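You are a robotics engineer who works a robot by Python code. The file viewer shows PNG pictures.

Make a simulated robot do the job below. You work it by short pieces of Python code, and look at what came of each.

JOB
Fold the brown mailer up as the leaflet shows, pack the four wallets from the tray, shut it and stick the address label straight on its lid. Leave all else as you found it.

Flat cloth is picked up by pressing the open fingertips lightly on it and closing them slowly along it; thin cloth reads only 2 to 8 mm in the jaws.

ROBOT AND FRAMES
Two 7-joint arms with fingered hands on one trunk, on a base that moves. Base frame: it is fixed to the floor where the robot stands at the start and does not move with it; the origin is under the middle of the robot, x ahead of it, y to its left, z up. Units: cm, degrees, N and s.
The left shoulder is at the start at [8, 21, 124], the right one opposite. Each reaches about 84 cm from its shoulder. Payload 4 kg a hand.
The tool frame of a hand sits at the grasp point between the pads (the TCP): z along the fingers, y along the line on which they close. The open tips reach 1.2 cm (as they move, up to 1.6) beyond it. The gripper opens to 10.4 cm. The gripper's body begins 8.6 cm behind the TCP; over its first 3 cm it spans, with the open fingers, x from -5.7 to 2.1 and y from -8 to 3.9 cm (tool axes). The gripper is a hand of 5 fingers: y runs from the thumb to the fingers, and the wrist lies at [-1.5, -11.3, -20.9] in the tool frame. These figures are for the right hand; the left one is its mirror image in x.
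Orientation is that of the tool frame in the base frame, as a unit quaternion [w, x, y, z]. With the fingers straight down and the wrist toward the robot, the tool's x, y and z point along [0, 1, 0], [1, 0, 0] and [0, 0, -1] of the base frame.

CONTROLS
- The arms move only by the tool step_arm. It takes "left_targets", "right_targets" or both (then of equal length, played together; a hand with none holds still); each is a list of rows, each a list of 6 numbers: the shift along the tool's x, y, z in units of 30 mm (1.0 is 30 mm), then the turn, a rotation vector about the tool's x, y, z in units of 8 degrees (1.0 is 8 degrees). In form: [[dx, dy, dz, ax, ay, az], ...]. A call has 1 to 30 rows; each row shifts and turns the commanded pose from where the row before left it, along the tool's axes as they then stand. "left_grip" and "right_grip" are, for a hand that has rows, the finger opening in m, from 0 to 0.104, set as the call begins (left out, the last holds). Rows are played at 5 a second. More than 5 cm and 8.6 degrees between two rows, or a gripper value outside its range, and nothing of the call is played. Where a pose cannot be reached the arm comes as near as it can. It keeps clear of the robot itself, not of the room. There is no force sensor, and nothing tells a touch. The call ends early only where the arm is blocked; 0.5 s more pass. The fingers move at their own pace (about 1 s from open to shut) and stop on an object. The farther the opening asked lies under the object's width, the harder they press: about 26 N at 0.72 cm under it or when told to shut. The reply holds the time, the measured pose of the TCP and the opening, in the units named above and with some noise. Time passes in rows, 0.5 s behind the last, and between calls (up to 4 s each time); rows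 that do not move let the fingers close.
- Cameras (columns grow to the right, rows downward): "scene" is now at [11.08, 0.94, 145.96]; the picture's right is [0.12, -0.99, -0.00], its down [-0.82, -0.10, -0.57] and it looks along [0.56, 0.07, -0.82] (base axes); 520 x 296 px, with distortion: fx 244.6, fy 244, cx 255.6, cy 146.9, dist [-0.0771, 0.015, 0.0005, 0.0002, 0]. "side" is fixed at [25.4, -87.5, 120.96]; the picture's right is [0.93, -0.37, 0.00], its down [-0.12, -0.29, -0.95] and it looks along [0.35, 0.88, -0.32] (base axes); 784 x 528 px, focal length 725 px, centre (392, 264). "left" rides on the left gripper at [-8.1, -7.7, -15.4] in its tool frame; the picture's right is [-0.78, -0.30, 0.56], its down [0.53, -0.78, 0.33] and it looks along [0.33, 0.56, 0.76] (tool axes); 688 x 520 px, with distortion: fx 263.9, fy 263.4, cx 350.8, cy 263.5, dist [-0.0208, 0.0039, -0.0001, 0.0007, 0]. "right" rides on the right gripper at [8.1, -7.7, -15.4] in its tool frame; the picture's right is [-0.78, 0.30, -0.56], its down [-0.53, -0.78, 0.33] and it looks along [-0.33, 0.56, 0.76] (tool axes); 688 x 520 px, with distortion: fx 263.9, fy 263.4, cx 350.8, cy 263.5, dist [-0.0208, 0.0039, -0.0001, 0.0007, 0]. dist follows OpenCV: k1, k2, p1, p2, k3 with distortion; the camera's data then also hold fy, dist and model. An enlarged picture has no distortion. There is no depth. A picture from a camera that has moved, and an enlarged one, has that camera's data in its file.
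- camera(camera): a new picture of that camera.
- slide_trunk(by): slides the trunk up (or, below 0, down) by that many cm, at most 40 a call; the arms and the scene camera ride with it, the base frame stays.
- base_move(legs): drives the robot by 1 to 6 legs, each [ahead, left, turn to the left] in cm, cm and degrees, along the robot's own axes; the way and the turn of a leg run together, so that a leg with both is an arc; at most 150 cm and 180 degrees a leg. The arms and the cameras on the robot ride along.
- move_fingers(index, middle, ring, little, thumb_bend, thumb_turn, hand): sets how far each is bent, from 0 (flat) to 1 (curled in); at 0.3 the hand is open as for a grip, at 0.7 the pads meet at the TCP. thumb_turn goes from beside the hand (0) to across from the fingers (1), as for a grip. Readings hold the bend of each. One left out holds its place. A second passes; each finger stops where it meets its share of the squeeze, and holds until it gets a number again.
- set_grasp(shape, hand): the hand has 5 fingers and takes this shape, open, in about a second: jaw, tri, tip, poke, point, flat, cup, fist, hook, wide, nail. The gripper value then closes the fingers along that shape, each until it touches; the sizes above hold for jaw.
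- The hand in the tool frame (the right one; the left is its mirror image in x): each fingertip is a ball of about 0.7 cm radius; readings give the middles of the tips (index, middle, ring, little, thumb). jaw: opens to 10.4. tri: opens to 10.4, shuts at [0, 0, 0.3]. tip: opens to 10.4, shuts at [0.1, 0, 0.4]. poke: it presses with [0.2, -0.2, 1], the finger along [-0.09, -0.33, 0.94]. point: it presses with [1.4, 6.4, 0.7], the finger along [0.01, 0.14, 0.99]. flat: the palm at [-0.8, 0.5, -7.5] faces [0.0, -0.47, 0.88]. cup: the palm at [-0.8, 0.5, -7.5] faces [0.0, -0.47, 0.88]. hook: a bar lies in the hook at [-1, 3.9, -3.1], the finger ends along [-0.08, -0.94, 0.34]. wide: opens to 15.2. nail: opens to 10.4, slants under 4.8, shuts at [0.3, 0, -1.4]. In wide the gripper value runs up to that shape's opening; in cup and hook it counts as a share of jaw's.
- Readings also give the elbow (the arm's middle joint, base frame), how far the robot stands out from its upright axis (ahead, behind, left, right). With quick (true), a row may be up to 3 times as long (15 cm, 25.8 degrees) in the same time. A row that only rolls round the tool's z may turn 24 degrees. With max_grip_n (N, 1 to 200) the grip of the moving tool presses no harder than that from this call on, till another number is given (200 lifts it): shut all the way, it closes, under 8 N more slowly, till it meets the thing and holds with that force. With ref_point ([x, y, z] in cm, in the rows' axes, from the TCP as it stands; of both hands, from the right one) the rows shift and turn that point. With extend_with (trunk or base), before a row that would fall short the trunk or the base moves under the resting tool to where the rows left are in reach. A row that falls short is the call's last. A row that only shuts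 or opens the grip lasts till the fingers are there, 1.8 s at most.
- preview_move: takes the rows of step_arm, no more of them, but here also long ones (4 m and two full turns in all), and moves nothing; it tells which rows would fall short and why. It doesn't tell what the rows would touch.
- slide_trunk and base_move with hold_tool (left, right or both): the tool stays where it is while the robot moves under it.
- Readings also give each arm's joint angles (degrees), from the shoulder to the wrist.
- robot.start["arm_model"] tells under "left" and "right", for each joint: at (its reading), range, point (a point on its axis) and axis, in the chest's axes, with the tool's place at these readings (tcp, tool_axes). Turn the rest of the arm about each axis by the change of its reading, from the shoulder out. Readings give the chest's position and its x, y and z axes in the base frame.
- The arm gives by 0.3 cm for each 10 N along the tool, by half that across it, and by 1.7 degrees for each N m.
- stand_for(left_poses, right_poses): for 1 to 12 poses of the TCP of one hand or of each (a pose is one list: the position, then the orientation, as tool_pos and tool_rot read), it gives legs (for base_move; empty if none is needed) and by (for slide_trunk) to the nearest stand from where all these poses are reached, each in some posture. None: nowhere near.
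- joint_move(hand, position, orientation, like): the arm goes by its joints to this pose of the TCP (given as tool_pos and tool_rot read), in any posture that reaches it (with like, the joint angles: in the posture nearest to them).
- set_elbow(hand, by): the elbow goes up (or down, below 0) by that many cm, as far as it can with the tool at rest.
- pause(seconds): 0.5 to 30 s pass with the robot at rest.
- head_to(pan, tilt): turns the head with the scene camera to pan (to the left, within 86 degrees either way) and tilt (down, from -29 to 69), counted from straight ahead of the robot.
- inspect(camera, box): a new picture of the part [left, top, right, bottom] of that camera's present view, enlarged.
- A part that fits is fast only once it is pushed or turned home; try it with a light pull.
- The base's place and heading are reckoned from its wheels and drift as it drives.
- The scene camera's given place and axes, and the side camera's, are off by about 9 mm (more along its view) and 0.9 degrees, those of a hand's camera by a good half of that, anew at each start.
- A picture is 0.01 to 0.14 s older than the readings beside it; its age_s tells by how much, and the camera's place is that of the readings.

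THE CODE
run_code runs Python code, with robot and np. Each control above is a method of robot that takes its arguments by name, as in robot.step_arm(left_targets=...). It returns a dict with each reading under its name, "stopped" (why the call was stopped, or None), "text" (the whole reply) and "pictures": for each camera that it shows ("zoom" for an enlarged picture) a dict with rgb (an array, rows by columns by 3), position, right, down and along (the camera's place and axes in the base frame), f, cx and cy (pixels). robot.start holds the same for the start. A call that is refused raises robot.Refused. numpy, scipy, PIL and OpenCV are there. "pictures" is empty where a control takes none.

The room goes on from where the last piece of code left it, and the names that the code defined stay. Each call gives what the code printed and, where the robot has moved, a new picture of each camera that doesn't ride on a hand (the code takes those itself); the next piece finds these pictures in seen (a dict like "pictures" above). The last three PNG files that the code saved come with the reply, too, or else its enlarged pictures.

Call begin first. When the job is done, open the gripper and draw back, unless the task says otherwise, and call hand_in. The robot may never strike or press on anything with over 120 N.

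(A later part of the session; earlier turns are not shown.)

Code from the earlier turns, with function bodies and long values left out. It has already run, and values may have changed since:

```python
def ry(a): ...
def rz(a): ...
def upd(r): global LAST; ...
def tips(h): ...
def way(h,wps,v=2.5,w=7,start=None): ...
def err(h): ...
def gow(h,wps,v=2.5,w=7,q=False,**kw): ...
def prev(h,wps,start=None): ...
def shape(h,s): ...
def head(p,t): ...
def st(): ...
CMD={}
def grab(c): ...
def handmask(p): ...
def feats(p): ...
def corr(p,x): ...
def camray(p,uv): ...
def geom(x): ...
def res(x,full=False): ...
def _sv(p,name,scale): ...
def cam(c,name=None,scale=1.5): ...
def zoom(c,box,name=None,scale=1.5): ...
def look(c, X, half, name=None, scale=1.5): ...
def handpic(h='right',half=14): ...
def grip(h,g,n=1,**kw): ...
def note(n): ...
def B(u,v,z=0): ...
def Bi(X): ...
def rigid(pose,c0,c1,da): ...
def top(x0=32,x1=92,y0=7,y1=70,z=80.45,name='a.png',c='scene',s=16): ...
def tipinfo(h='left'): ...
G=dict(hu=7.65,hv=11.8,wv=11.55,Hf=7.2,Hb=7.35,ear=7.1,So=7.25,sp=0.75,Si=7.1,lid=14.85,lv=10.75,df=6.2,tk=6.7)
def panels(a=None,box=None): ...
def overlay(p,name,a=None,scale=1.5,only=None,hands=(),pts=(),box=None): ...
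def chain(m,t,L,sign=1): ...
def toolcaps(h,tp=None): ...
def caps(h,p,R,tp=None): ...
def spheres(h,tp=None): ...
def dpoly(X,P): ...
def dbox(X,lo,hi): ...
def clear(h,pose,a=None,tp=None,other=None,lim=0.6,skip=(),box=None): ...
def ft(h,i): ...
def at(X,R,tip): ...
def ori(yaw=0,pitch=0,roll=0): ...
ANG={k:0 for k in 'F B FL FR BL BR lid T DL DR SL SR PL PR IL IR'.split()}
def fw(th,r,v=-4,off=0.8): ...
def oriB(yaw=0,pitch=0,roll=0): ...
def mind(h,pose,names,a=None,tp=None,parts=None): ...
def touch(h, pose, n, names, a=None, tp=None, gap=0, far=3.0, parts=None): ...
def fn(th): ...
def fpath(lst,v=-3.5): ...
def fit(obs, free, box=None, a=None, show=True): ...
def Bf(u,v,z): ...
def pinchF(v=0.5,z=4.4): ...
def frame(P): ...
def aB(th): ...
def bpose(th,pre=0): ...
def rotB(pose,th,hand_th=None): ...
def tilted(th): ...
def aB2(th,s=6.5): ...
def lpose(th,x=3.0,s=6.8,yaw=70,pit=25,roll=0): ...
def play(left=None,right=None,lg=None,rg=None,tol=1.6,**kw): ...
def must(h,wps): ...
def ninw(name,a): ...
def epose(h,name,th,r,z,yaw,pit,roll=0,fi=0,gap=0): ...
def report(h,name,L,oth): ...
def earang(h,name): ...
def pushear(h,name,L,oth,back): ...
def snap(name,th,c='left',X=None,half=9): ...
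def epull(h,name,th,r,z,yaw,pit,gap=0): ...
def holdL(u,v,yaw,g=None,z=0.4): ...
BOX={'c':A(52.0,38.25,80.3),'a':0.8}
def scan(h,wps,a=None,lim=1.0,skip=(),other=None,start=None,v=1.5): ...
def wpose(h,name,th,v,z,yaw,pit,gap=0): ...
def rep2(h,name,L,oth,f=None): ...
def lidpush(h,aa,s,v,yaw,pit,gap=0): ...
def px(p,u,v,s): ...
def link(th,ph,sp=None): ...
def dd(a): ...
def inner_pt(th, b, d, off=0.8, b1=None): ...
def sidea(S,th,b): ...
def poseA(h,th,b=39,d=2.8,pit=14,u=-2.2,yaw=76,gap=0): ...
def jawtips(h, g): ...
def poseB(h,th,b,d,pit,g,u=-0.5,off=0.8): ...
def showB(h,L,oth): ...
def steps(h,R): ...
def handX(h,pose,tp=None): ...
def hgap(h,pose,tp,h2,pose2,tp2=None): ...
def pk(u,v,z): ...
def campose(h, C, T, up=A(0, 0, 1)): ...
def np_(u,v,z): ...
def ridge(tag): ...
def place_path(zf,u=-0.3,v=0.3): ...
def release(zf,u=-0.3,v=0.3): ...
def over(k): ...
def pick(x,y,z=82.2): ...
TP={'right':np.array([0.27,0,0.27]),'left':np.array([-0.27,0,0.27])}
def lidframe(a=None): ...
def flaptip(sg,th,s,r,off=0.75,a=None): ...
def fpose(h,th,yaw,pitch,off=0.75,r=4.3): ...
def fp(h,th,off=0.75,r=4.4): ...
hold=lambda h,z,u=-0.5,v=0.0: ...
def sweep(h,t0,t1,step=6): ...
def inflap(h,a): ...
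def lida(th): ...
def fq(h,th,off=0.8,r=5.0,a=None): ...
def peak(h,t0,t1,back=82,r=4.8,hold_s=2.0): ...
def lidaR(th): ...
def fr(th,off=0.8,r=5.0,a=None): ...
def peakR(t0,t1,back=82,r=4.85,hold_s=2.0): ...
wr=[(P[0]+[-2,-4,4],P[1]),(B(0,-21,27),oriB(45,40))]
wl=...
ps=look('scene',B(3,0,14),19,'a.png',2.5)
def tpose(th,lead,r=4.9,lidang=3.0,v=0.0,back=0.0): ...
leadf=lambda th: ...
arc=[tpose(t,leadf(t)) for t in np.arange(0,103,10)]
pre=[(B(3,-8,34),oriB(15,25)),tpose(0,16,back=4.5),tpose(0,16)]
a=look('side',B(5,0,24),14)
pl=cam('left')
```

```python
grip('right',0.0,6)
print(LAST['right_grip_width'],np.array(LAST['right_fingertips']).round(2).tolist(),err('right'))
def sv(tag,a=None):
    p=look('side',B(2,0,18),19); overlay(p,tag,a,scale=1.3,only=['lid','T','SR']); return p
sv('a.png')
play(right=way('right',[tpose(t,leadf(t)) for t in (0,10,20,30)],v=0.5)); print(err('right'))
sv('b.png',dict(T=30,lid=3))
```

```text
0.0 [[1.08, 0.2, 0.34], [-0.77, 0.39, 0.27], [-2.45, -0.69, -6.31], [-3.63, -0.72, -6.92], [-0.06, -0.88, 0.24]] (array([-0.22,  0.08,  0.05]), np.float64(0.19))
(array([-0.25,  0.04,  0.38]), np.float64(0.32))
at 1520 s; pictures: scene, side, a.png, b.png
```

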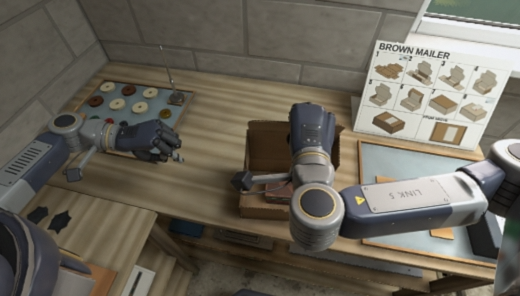

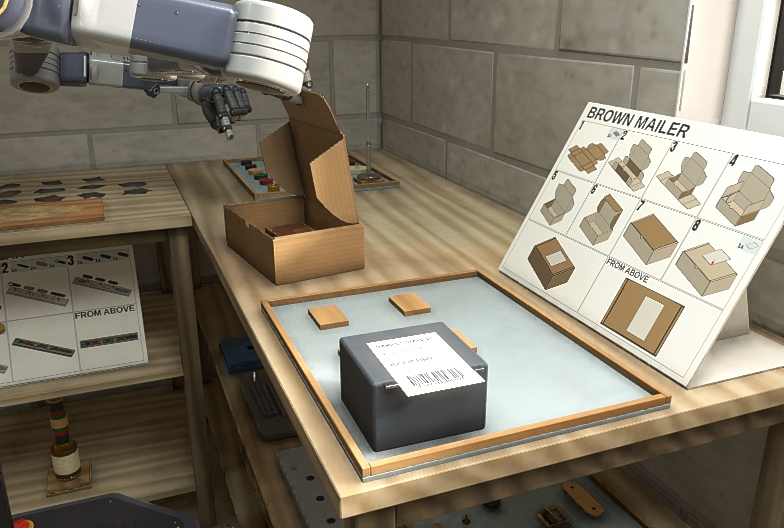

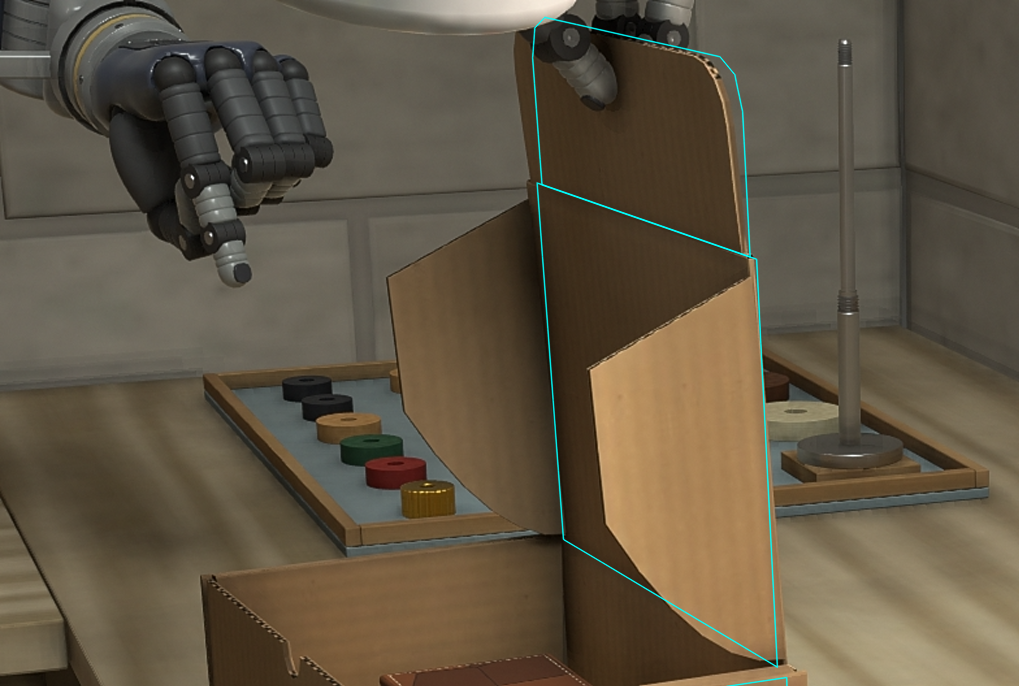

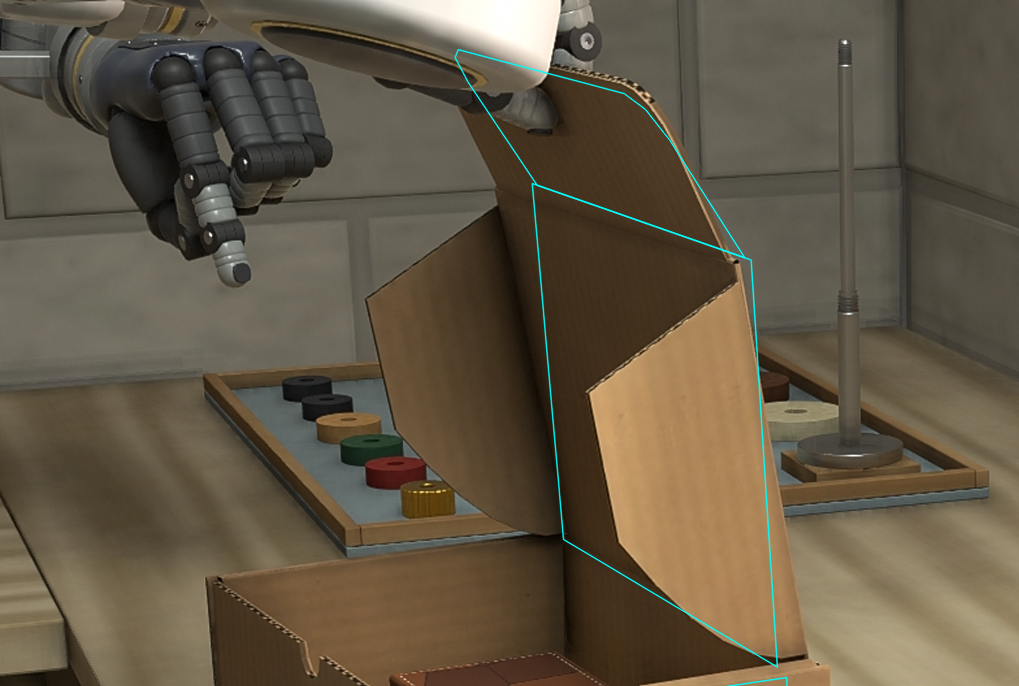

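```python
pl=cam('left'); pz=look('left',B(0,0,14),22,'a.png',2)
print(np.array(LAST['right_fingertips']).round(2).tolist())
```

```text
[[1.08, 0.2, 0.34], [-0.61, 0.42, 0.25], [-2.51, -0.46, -6.54], [-3.68, -0.59, -7.0], [0.12, -0.84, 0.12]]
at 1520 s; pictures: a.png
```

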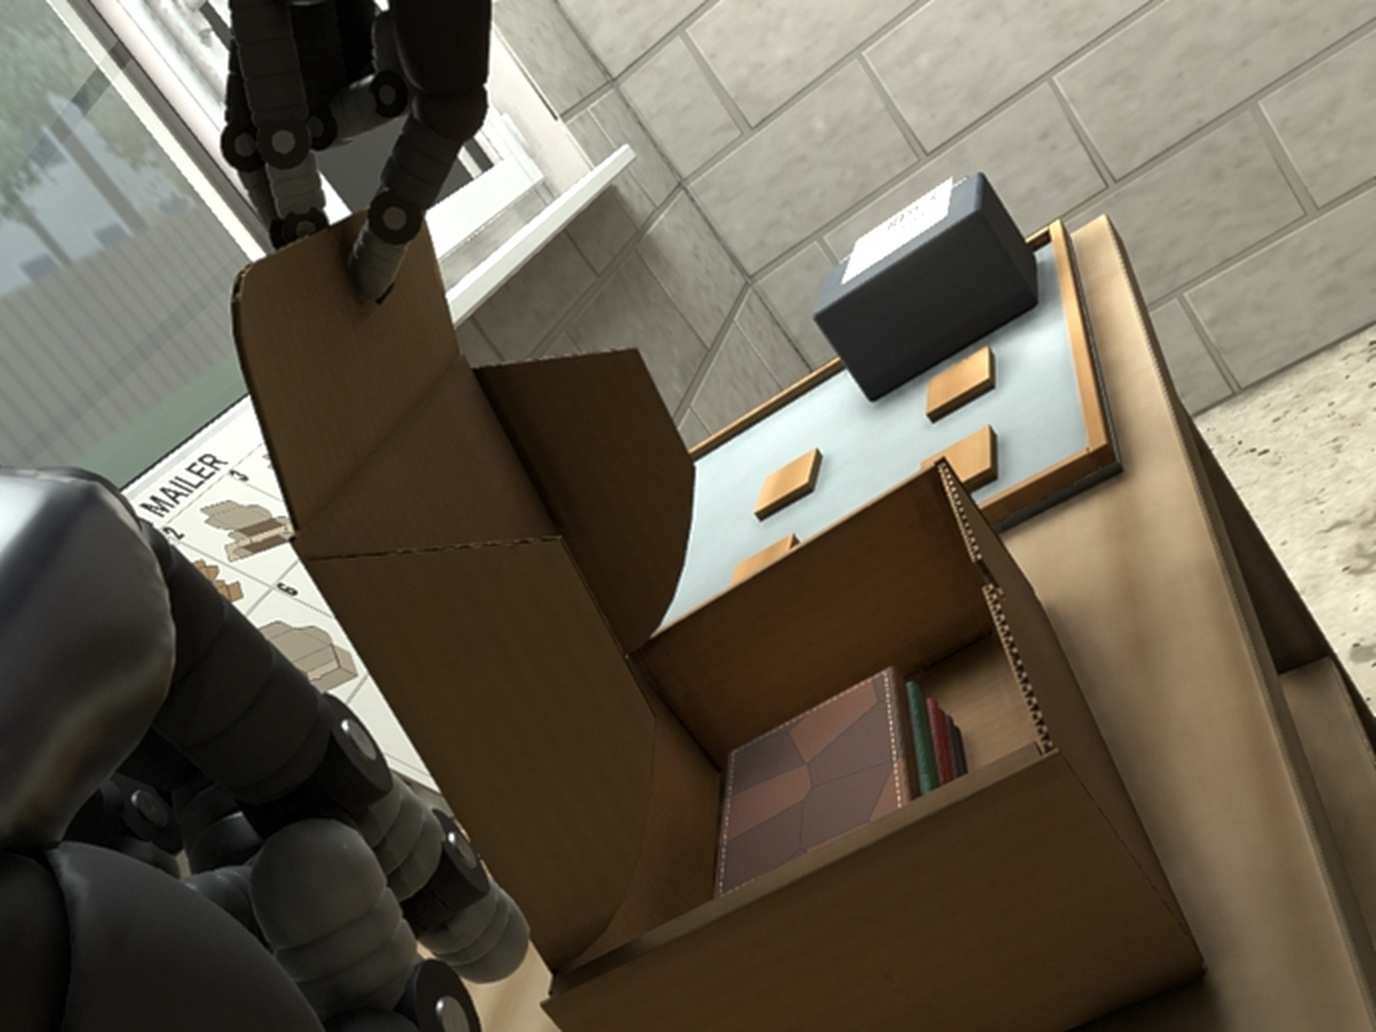

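```python
obs=[(pz,'lid',2,293,542,2),(pz,'lid',1,465,355,2),(pz,'DL',5,560,539,2),(pz,'DR',5,638,350,2),(pz,'SL',1,545,1003,2),(pz,'SL',2,1058,752,2),(pz,'SL',3,1203,972,2),(pz,'SR',1,943,458,2),(pz,'T',5,238,283,2)]
bx,aa=fit(obs,['x','y','a','lid','T','B'],a=dict(T=15,lid=8))
overlay(pz,'a.png',aa,scale=2,box=bx,only=['lid','T','SL','DL','F'])
BOX.update(bx)
o,es,ev,n=lidframe(aa); X=tips('right')[[0,1,4]]; Xc=(X[0]+X[1])/4+X[2]/2
q=Xc-o-14.85*es; print('pinch r',np.hypot(q@es,q@n),'ang',np.degrees(np.arctan2(q@n,q@es)),'v',q@ev, Bi(Xc))
```

```text
fit {'c': array([53.1 , 29.91, 80.3 ]), 'a': np.float64(8.468480206985122)} {'lid': np.float64(7.3), 'T': np.float64(15.7), 'B': np.float64(92.1)} res [0.12 0.12 0.06 0.1  0.13 0.11 0.04 0.12 0.22]
pinch r 4.943813264511053 ang 12.50302613156743 v -0.22505853225590278 [ 3.08 -0.23 26.66]
at 1520 s; pictures: a.png
```

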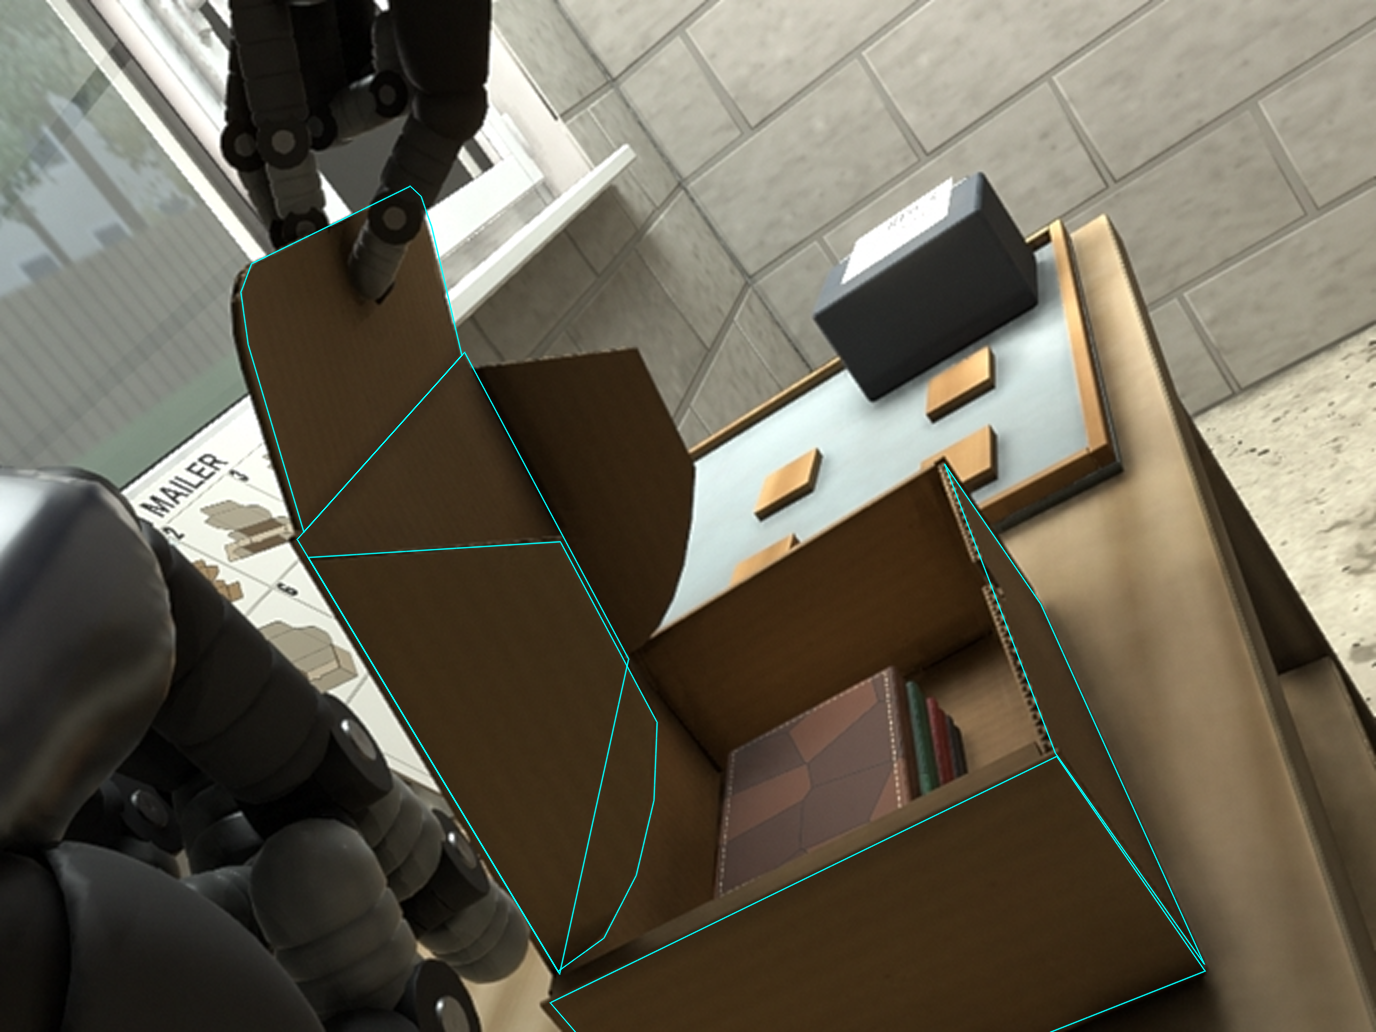

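```python
ANG.update(B=89.5)
def tl(th,r=4.9):
    t=np.radians(th); return float(np.interp(th,[15,50],[11,6]))-np.degrees(np.arctan2(r*np.sin(t),14.85+r*np.cos(t)))+0.5
def tp2(th,r=4.9,back=0.0,lead=None):
    a=dict(lid=tl(th)); o,es,ev,n=lidframe(a); t=np.radians(th)
    d=es*np.cos(t)+n*np.sin(t); phi=ANG['B']+a['lid']-90
    lead=float(np.interp(th,[30,100],[14,-5])) if lead is None else lead
    return at(o+G['lid']*es+(r+back)*d-0.15*ev,oriB(-2.6,phi+th+lead),np.array([0.1,-0.25,0.25]))
print(Bi(CMD['right'][0]))
for t in (30,40,50,65,80,100): print(t,round(tl(t),1),Bi(tp2(t)[0]).round(2))
w=[tp2(t) for t in (35,45,55,65)]
must('right',w+[tp2(85),tp2(104)])
play(right=way('right',w,v=0.5)); print(err('right'))
sv('a.png',dict(T=65,lid=tl(65)))
pz=look('left',B(0,0,14),22); overlay(pz,'b.png',dict(T=65,lid=tl(65)),scale=1.5,only=['lid','T','SL','DL','F'])
```

```text
[ 3.36 -0.48 26.61]
30 2.0 [ 4.74 -0.25 26.8 ]
40 -1.7 [ 5.24 -0.25 26.49]
50 -5.3 [ 5.74 -0.25 26.07]
65 -8.2 [ 5.78 -0.25 25.17]
80 -10.6 [ 5.85 -0.24 24.09]
100 -12.5 [ 5.95 -0.24 22.44]
(array([-0.44,  0.1 ,  0.45]), np.float64(0.52))
at 1522 s; pictures: scene, side, a.png, b.png
```

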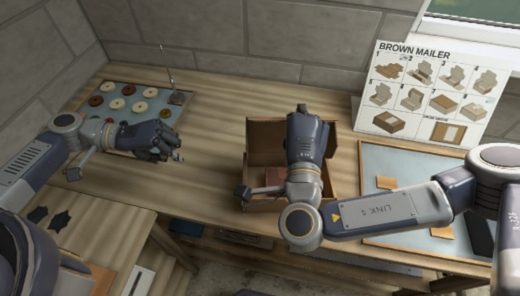

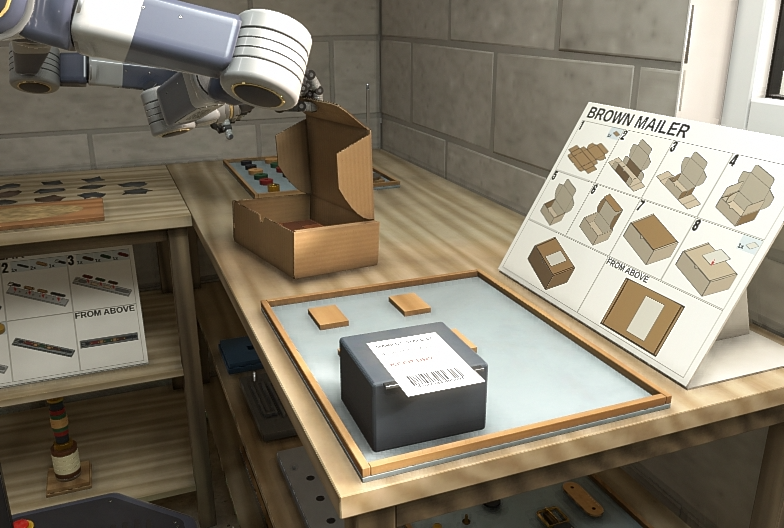

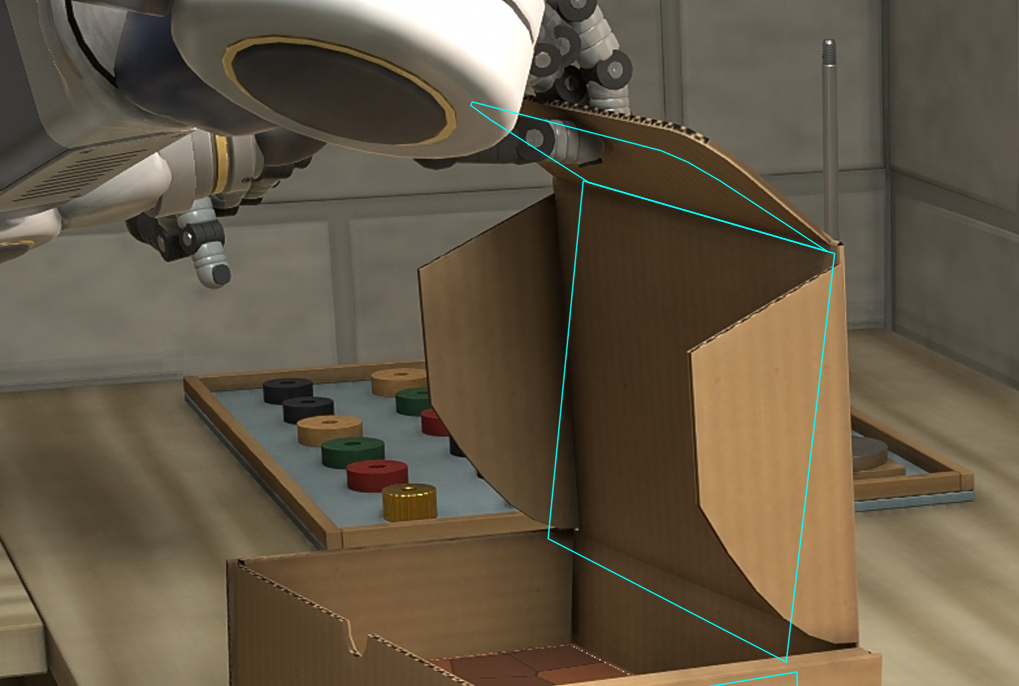

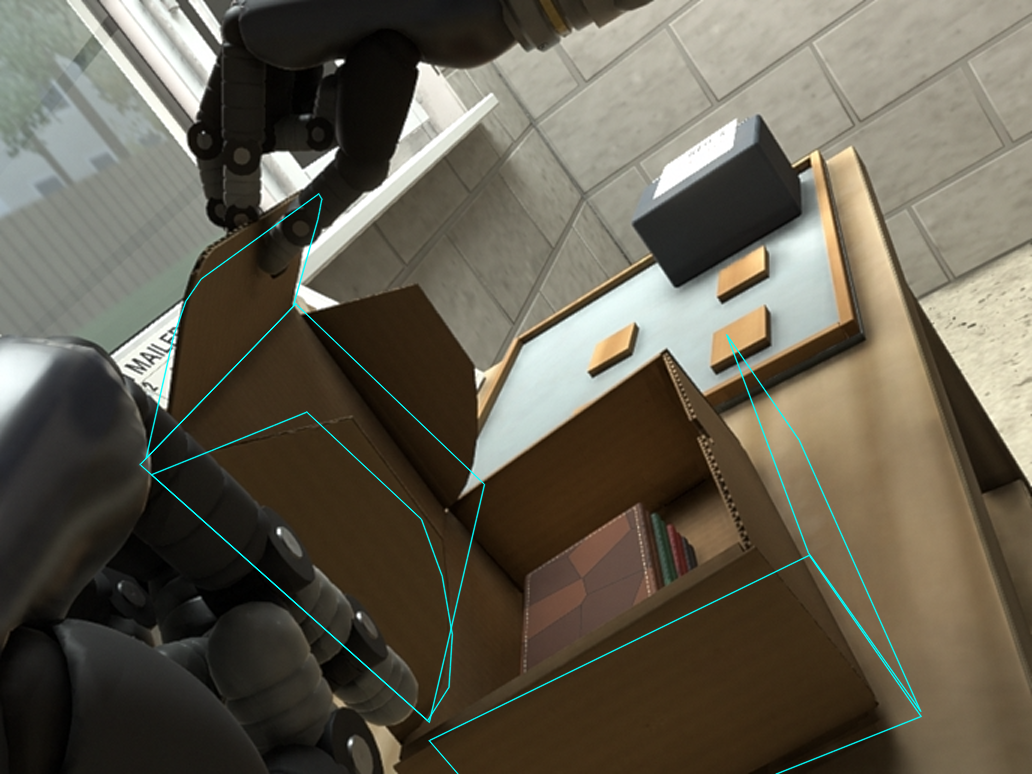

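```python
pz=look('left',B(0,0,13),24,'a.png',2)
pq=look('side',B(2,0,12),26,'b.png',1.7)
```

```text
at 1522 s; pictures: a.png, b.png
```

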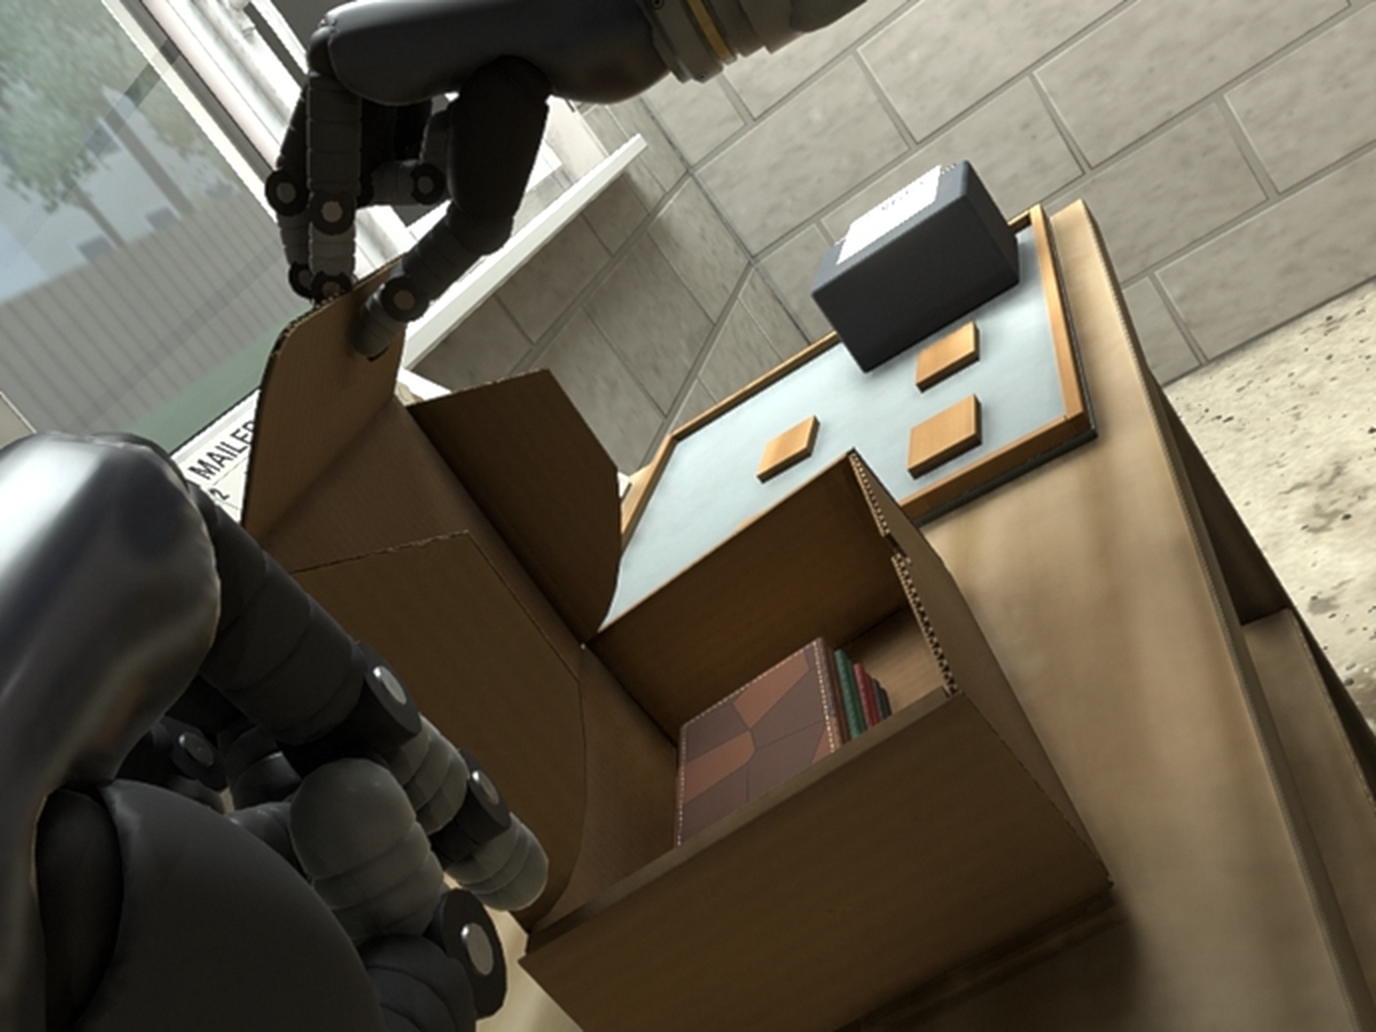

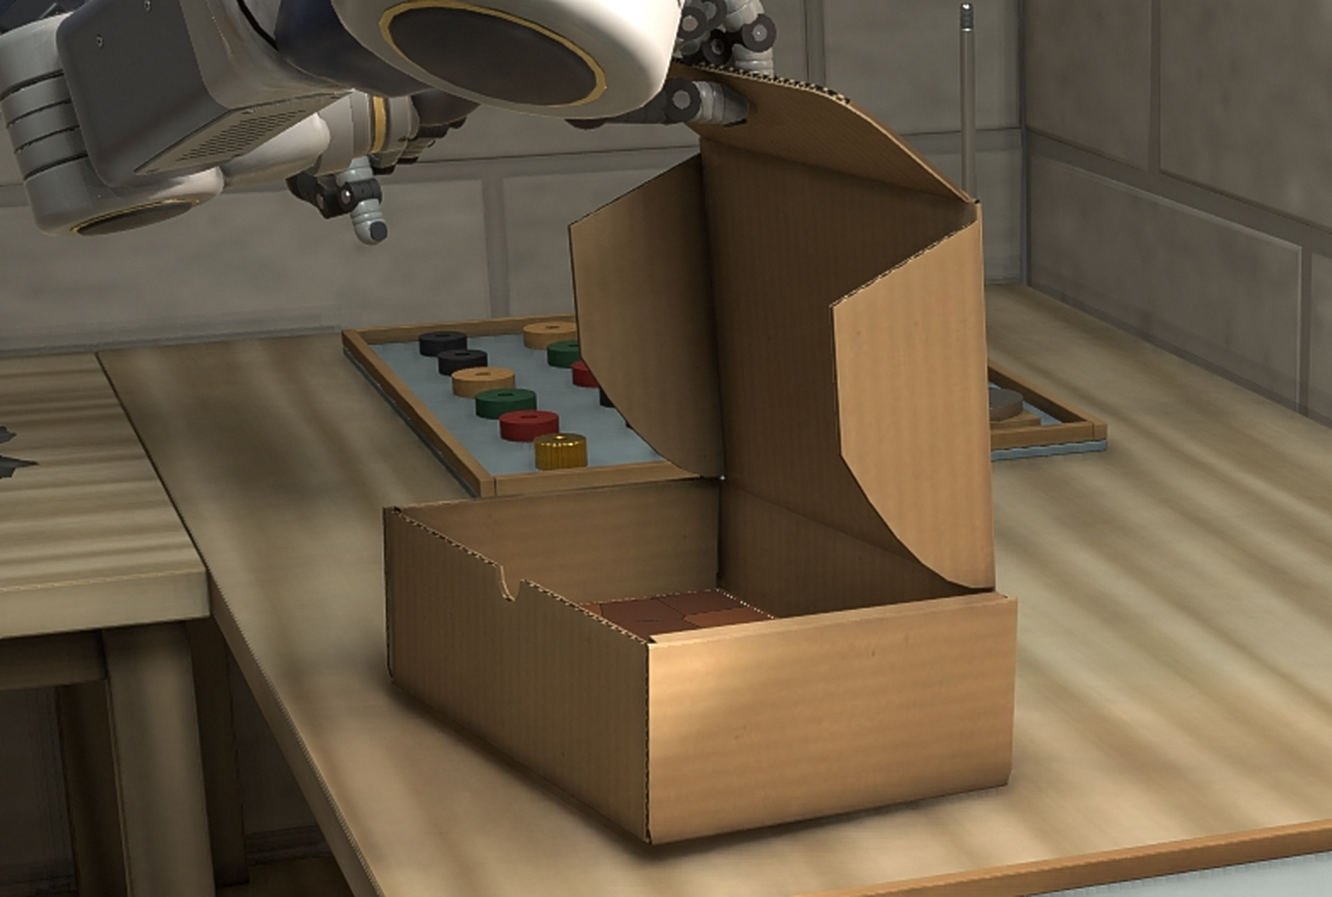

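```python
obs=[(pz,'lid',1,398,392,2),(pz,'DL',5,467,534,2),(pz,'DR',5,549,371,2),(pz,'SL',1,523,962,2),(pz,'SL',2,962,694,2),(pz,'SL',3,1110,886,2),(pz,'SR',1,854,451,2),
(pq,'lid',1,978,203,1.7),(pq,'DR',5,833,306,1.7),(pq,'DL',5,571,227,1.7),(pq,'SR',0,650,843,1.7),(pq,'SR',1,649,644,1.7),(pq,'SR',2,1017,598,1.7),(pq,'SR',3,1009,783,1.7),(pq,'SL',2,386,509,1.7),(pq,'SL',3,389,680,1.7),(pq,'T',3,815,86,1.7)]
bx,aa=fit(obs,['x','y','z','a','p','r','lid','T'],a=dict(T=50,lid=5))
overlay(pq,'a.png',aa,scale=1.7,box=bx,only=['lid','T','SR','DL','F','base'])
print(panels(aa,bx)['base'].round(2))
```

```text
fit {'c': array([55.21, 29.92, 80.68]), 'a': np.float64(12.663785241633057), 'p': np.float64(2.574263573769749), 'r': np.float64(-0.013204595344035102)} {'lid': np.float64(6.3), 'T': np.float64(46.0)} res [0.26 0.12 0.26 0.3  0.22 0.3  0.29 0.26 0.24 0.2  0.05 0.24 0.37 0.25 0.17 0.13 0.05]
[[50.34 16.74 81.1 ]
 [65.25 20.09 80.42]
 [60.08 43.11 80.41]
 [45.17 39.76 81.1 ]]
at 1522 s; pictures: a.png
```

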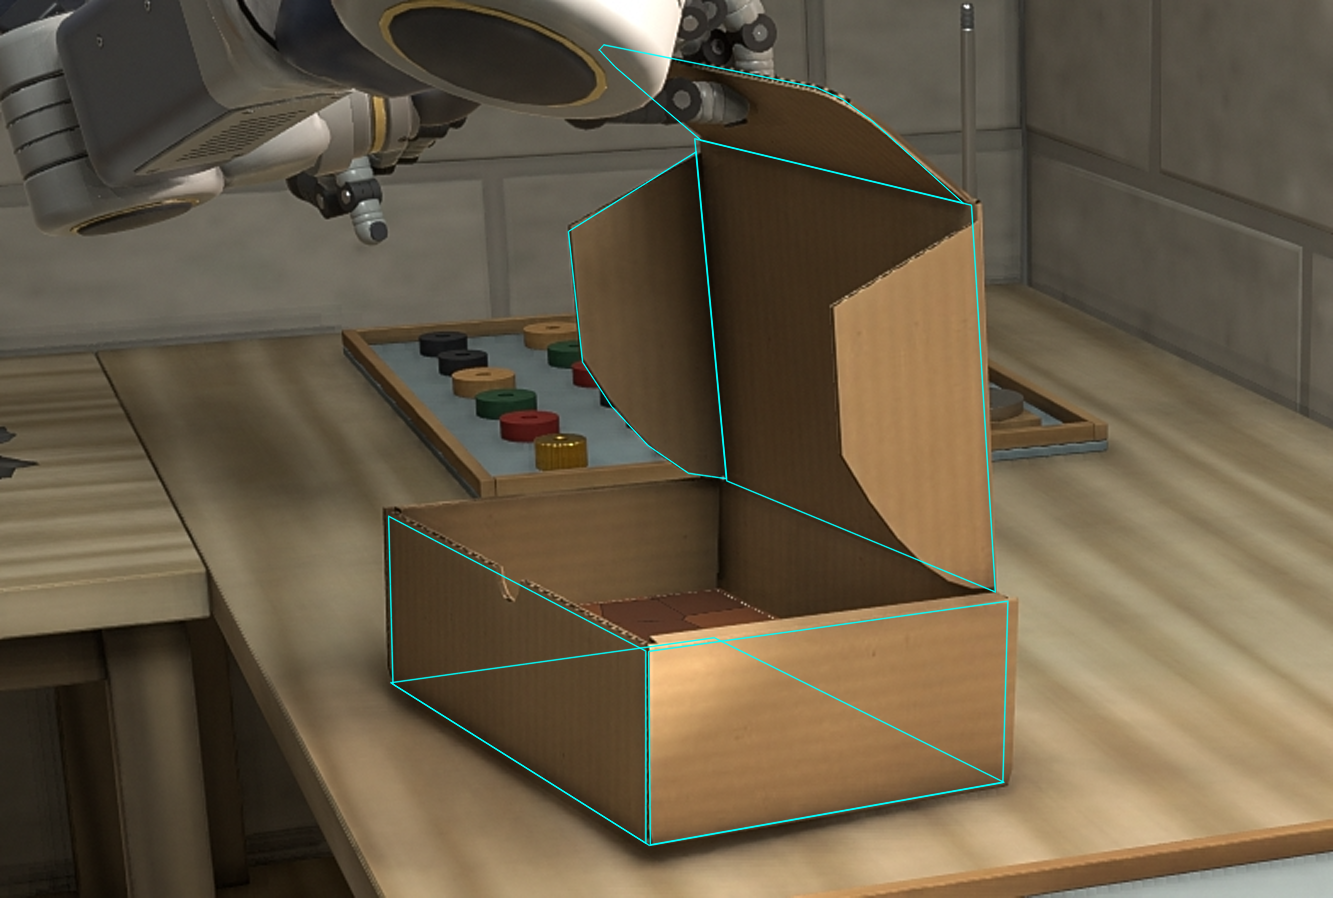

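```python
BOX['c']=np.array([55.1,29.9,80.3]); BOX['a']=12.7; BOX.pop('p',None); BOX.pop('r',None)
def tp3(th,lidang,r=4.9,back=0.0,lead=None,yaw=-6.8,v=0.0):
    a=dict(lid=lidang); o,es,ev,n=lidframe(a); t=np.radians(th)
    d=es*np.cos(t)+n*np.sin(t); phi=ANG['B']+lidang-90
    lead=float(np.interp(th,[30,100],[16,-8])) if lead is None else lead
    return at(o+G['lid']*es+(r+back)*d+v*ev,oriB(yaw,phi+th+lead),np.array([0.1,-0.25,0.25]))
X=tips('right')[[0,1,4]]; Xc=(X[0]+X[1])/4+X[2]/2; print(Bi(Xc),np.array(LAST['right_fingertips']).round(2).tolist())
o,es,ev,n=lidframe(dict(lid=3.7)); q=Xc-o-14.85*es; print('pinch r',np.hypot(q@es,q@n),'ang',np.degrees(np.arctan2(q@n,q@es)),'v',q@ev)
vp=q@ev
print(Bi(CMD['right'][0]),Bi(tp3(25,4,v=vp,lead=25)[0]))
def stop(u,v=0.0,z=5.6,yaw=-100,pitch=42): return at(B(u,v,z),oriB(yaw,pitch),TP['left'])
print(clear('left',stop(8.5),dict(lid=0,T=40),lim=2))
wl=[(B(8,24,14),oriB(-95,40)),stop(12.5,16,8),stop(12.5,0,5.6),stop(10)]
scan('left',wl,dict(lid=0,T=30),1.0); print(prev('left',wl+[stop(8.4)]))
```

```text
[ 3.54  0.04 25.34] [[1.08, 0.2, 0.34], [-0.87, 0.52, 0.35], [-2.51, -0.46, -6.54], [-3.68, -0.59, -7.0], [0.06, -0.71, 0.16]]
pinch r 4.551900486048286 ang 44.07652739644115 v 0.04109621187936097
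[ 3.81 -0.22 25.17] [ 4.41 -0.05 26.91]
palm/lid:-1.1 ix1/lid:-0.6 ix2/lid:-0.4 ix2/B:-0.3 ix3/B:-0.2 ix3/lid:-0.2 th1/B:0.2 th1/lid:0.2 th2/B:0.2
  near ([10.3, 0.1, 5.8], 'palm/lid:0.4 ix1/lid:0.9')
every row is in reach
left fingertips at the last pose, as now bent (base frame): [[63.2, 31.9, 86.0], [64.2, 35.6, 89.5], [65.8, 36.4, 89.9], [67.1, 37.1, 90.3], [62.8, 35.0, 89.1]]
at 1522 s; pictures: scene, side
```

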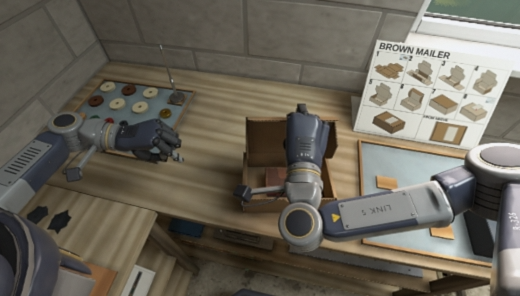

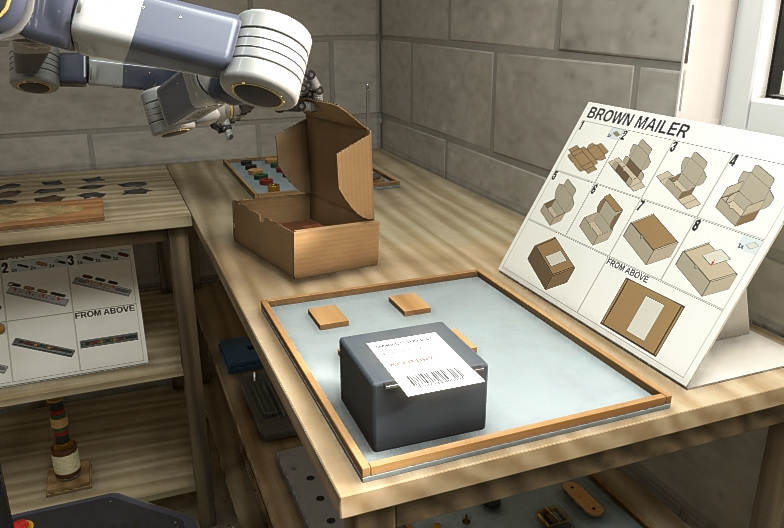

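```python
def stop(u,v=0.0,z=5.6,yaw=-100,pitch=42,beta=0):
    R=rz(BOX['a'])@ry(beta)@ori(yaw,pitch); return at(B(u,v,z),R,TP['left'])
print(ry(20)@np.array([0,0,1.]))
for yaw,pitch,beta in ((-100,42,20),(-100,30,25),(-105,35,20),(-95,25,30),(-110,40,15),(-105,50,25)):
    kw=dict(yaw=yaw,pitch=pitch,beta=beta)
    wl=[(B(8,24,14),oriB(-95,40)),stop(12.5,16,8,**kw),stop(11.5,0,5.6,**kw),stop(8.4,**kw)]
    print(kw,clear('left',stop(8.5,**kw),dict(lid=-2,T=40),lim=1.2)); print('   ',str(prev('left',wl))[:150])
```

```text
[0.34 0.   0.94]
{'yaw': -100, 'pitch': 42, 'beta': 20} ix3/B:-0 ix2/B:0.4 ix2/lid:0.4 ix3/lid:0.5 th2/B:0.8 ix1/lid:0.9 th1/B:0.9 th1/lid:0.9 th2/lid:0.9
    left hand would fall short: row 2, 3 (row 2: joint 4 at its end (1 is at the shoulder); short by 1.3 cm and 2.0 degrees; another posture of the arm re
{'yaw': -100, 'pitch': 30, 'beta': 25} ix3/B:-0 ix2/B:0.5 ix2/lid:0.5 ix3/lid:0.5
    left hand would fall short: row 2, 3 (row 2: joint 4 at its end (1 is at the shoulder); short by 1.0 cm and 2.0 degrees; another posture of the arm re
{'yaw': -105, 'pitch': 35, 'beta': 20} ix3/B:-0 ix2/lid:0.3 ix2/B:0.4 ix3/lid:0.4 ix1/lid:0.9
    left hand would fall short: row 2, 3 (row 2: joint 4 at its end (1 is at the shoulder); short by 2.1 cm and 4.0 degrees; another posture of the arm re
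{'yaw': -95, 'pitch': 25, 'beta': 30} ix3/B:-0 ix2/B:0.6 ix2/lid:0.6 ix3/lid:0.6
    left hand would fall short: row 2, 3 (row 2: joint 4 at its end (1 is at the shoulder); short by 0.5 cm and 1.0 degrees; another posture of the arm re
{'yaw': -110, 'pitch': 40, 'beta': 15} ix3/B:-0 ix2/lid:0.2 ix2/B:0.3 ix3/lid:0.4 ix1/lid:0.7
    left hand would fall short: row 2, 3, 4 (row 2: joint 4 at its end (1 is at the shoulder); short by 3.0 cm and 6.0 degrees; the last pose is in reach 
{'yaw': -105, 'pitch': 50, 'beta': 25} ix3/B:-0 ix2/B:0.6 ix2/lid:0.6 ix3/lid:0.6 th2/B:1.1
    left hand would fall short: row 2, 3, 4 (row 2: joint 4 at its end (1 is at the shoulder); short by 3.6 cm and 10.0 degrees; the last pose is in reach
at 1522 s; pictures: scene, side
```

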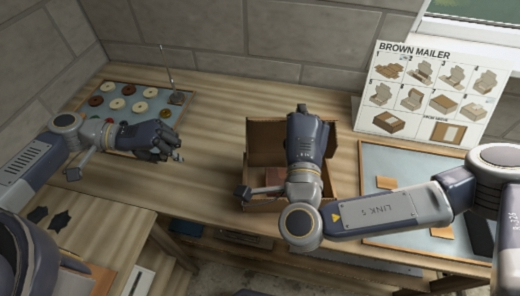

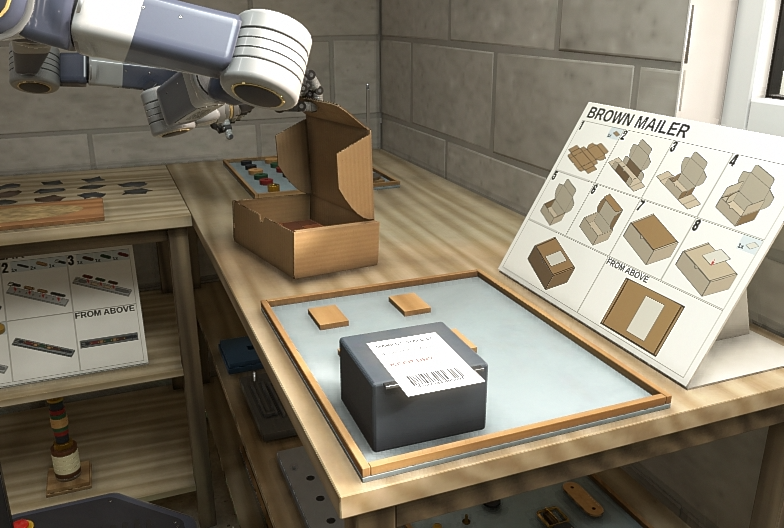

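```python
kw=dict(yaw=-97,pitch=28,beta=19)
print(clear('left',stop(8.5,**kw),dict(lid=0,T=40),lim=1.5))
wl=[(B(7,24,14),oriB(-92,35)),stop(11,15,8,**kw),stop(10.5,0,5.6,**kw)]
scan('left',wl,dict(lid=0,T=30),1.0)
print(prev('left',wl+[stop(8.3,**kw)]))
```

```text
ix3/B:-0 ix2/B:0.3 ix2/lid:0.3 ix3/lid:0.4 ix1/lid:0.8 th2/lid:0.9 th1/lid:1 th2/B:1.1 th3/lid:1.1
every row is in reach
left fingertips at the last pose, as now bent (base frame): [[63.1, 31.9, 86.0], [65.3, 35.0, 89.5], [66.9, 35.8, 89.5], [68.2, 36.4, 89.6], [63.8, 34.4, 89.6]]
at 1522 s; pictures: scene, side
```

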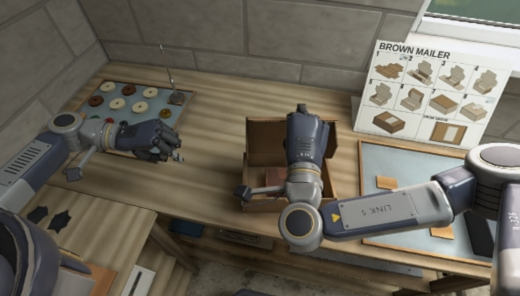

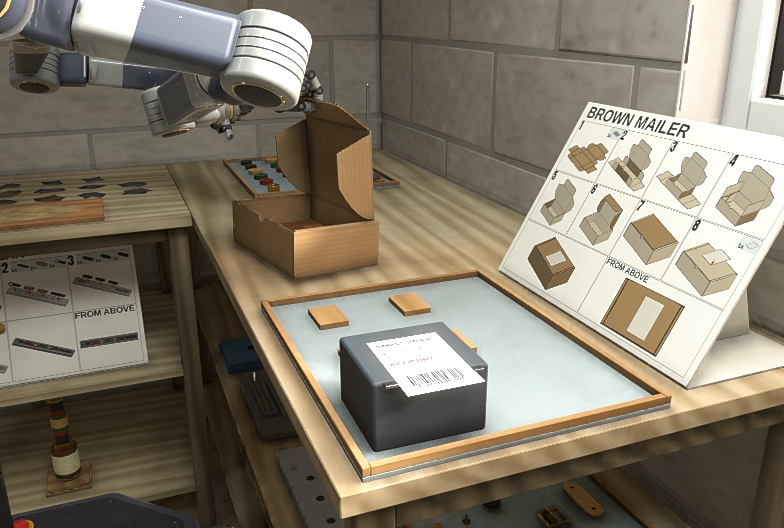

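```python
P=stop(8.5,**kw); print('cam',Bi(P[0]+P[1]@np.array([-8.1,-7.7,-15.4])))
play(right=way('right',[tp3(36,3,r=4.6,lead=24)],v=0.4)); print(err('right'))
gow('left',wl,v=1.5); print(LAST['left_elbow'])
pq=look('side',B(2,0,12),26); overlay(pq,'b.png',dict(T=34,lid=3),scale=1.7,only=['lid','T','SR','DL','F'])
pl=cam('left'); overlay(pl,'a.png',dict(T=34,lid=3),scale=1.5,only=['lid','T','SL','DL','B'])
```

```text
cam [ 6.11 15.   17.23]
(array([-0.2 ,  0.25,  0.03]), np.float64(0.56))
left at [65.7  32.58 86.04] err [0.04 0.2  0.01] 0.57
[41.13, 59.43, 107.33]
at 1529 s; pictures: scene, side, b.png, a.png
```

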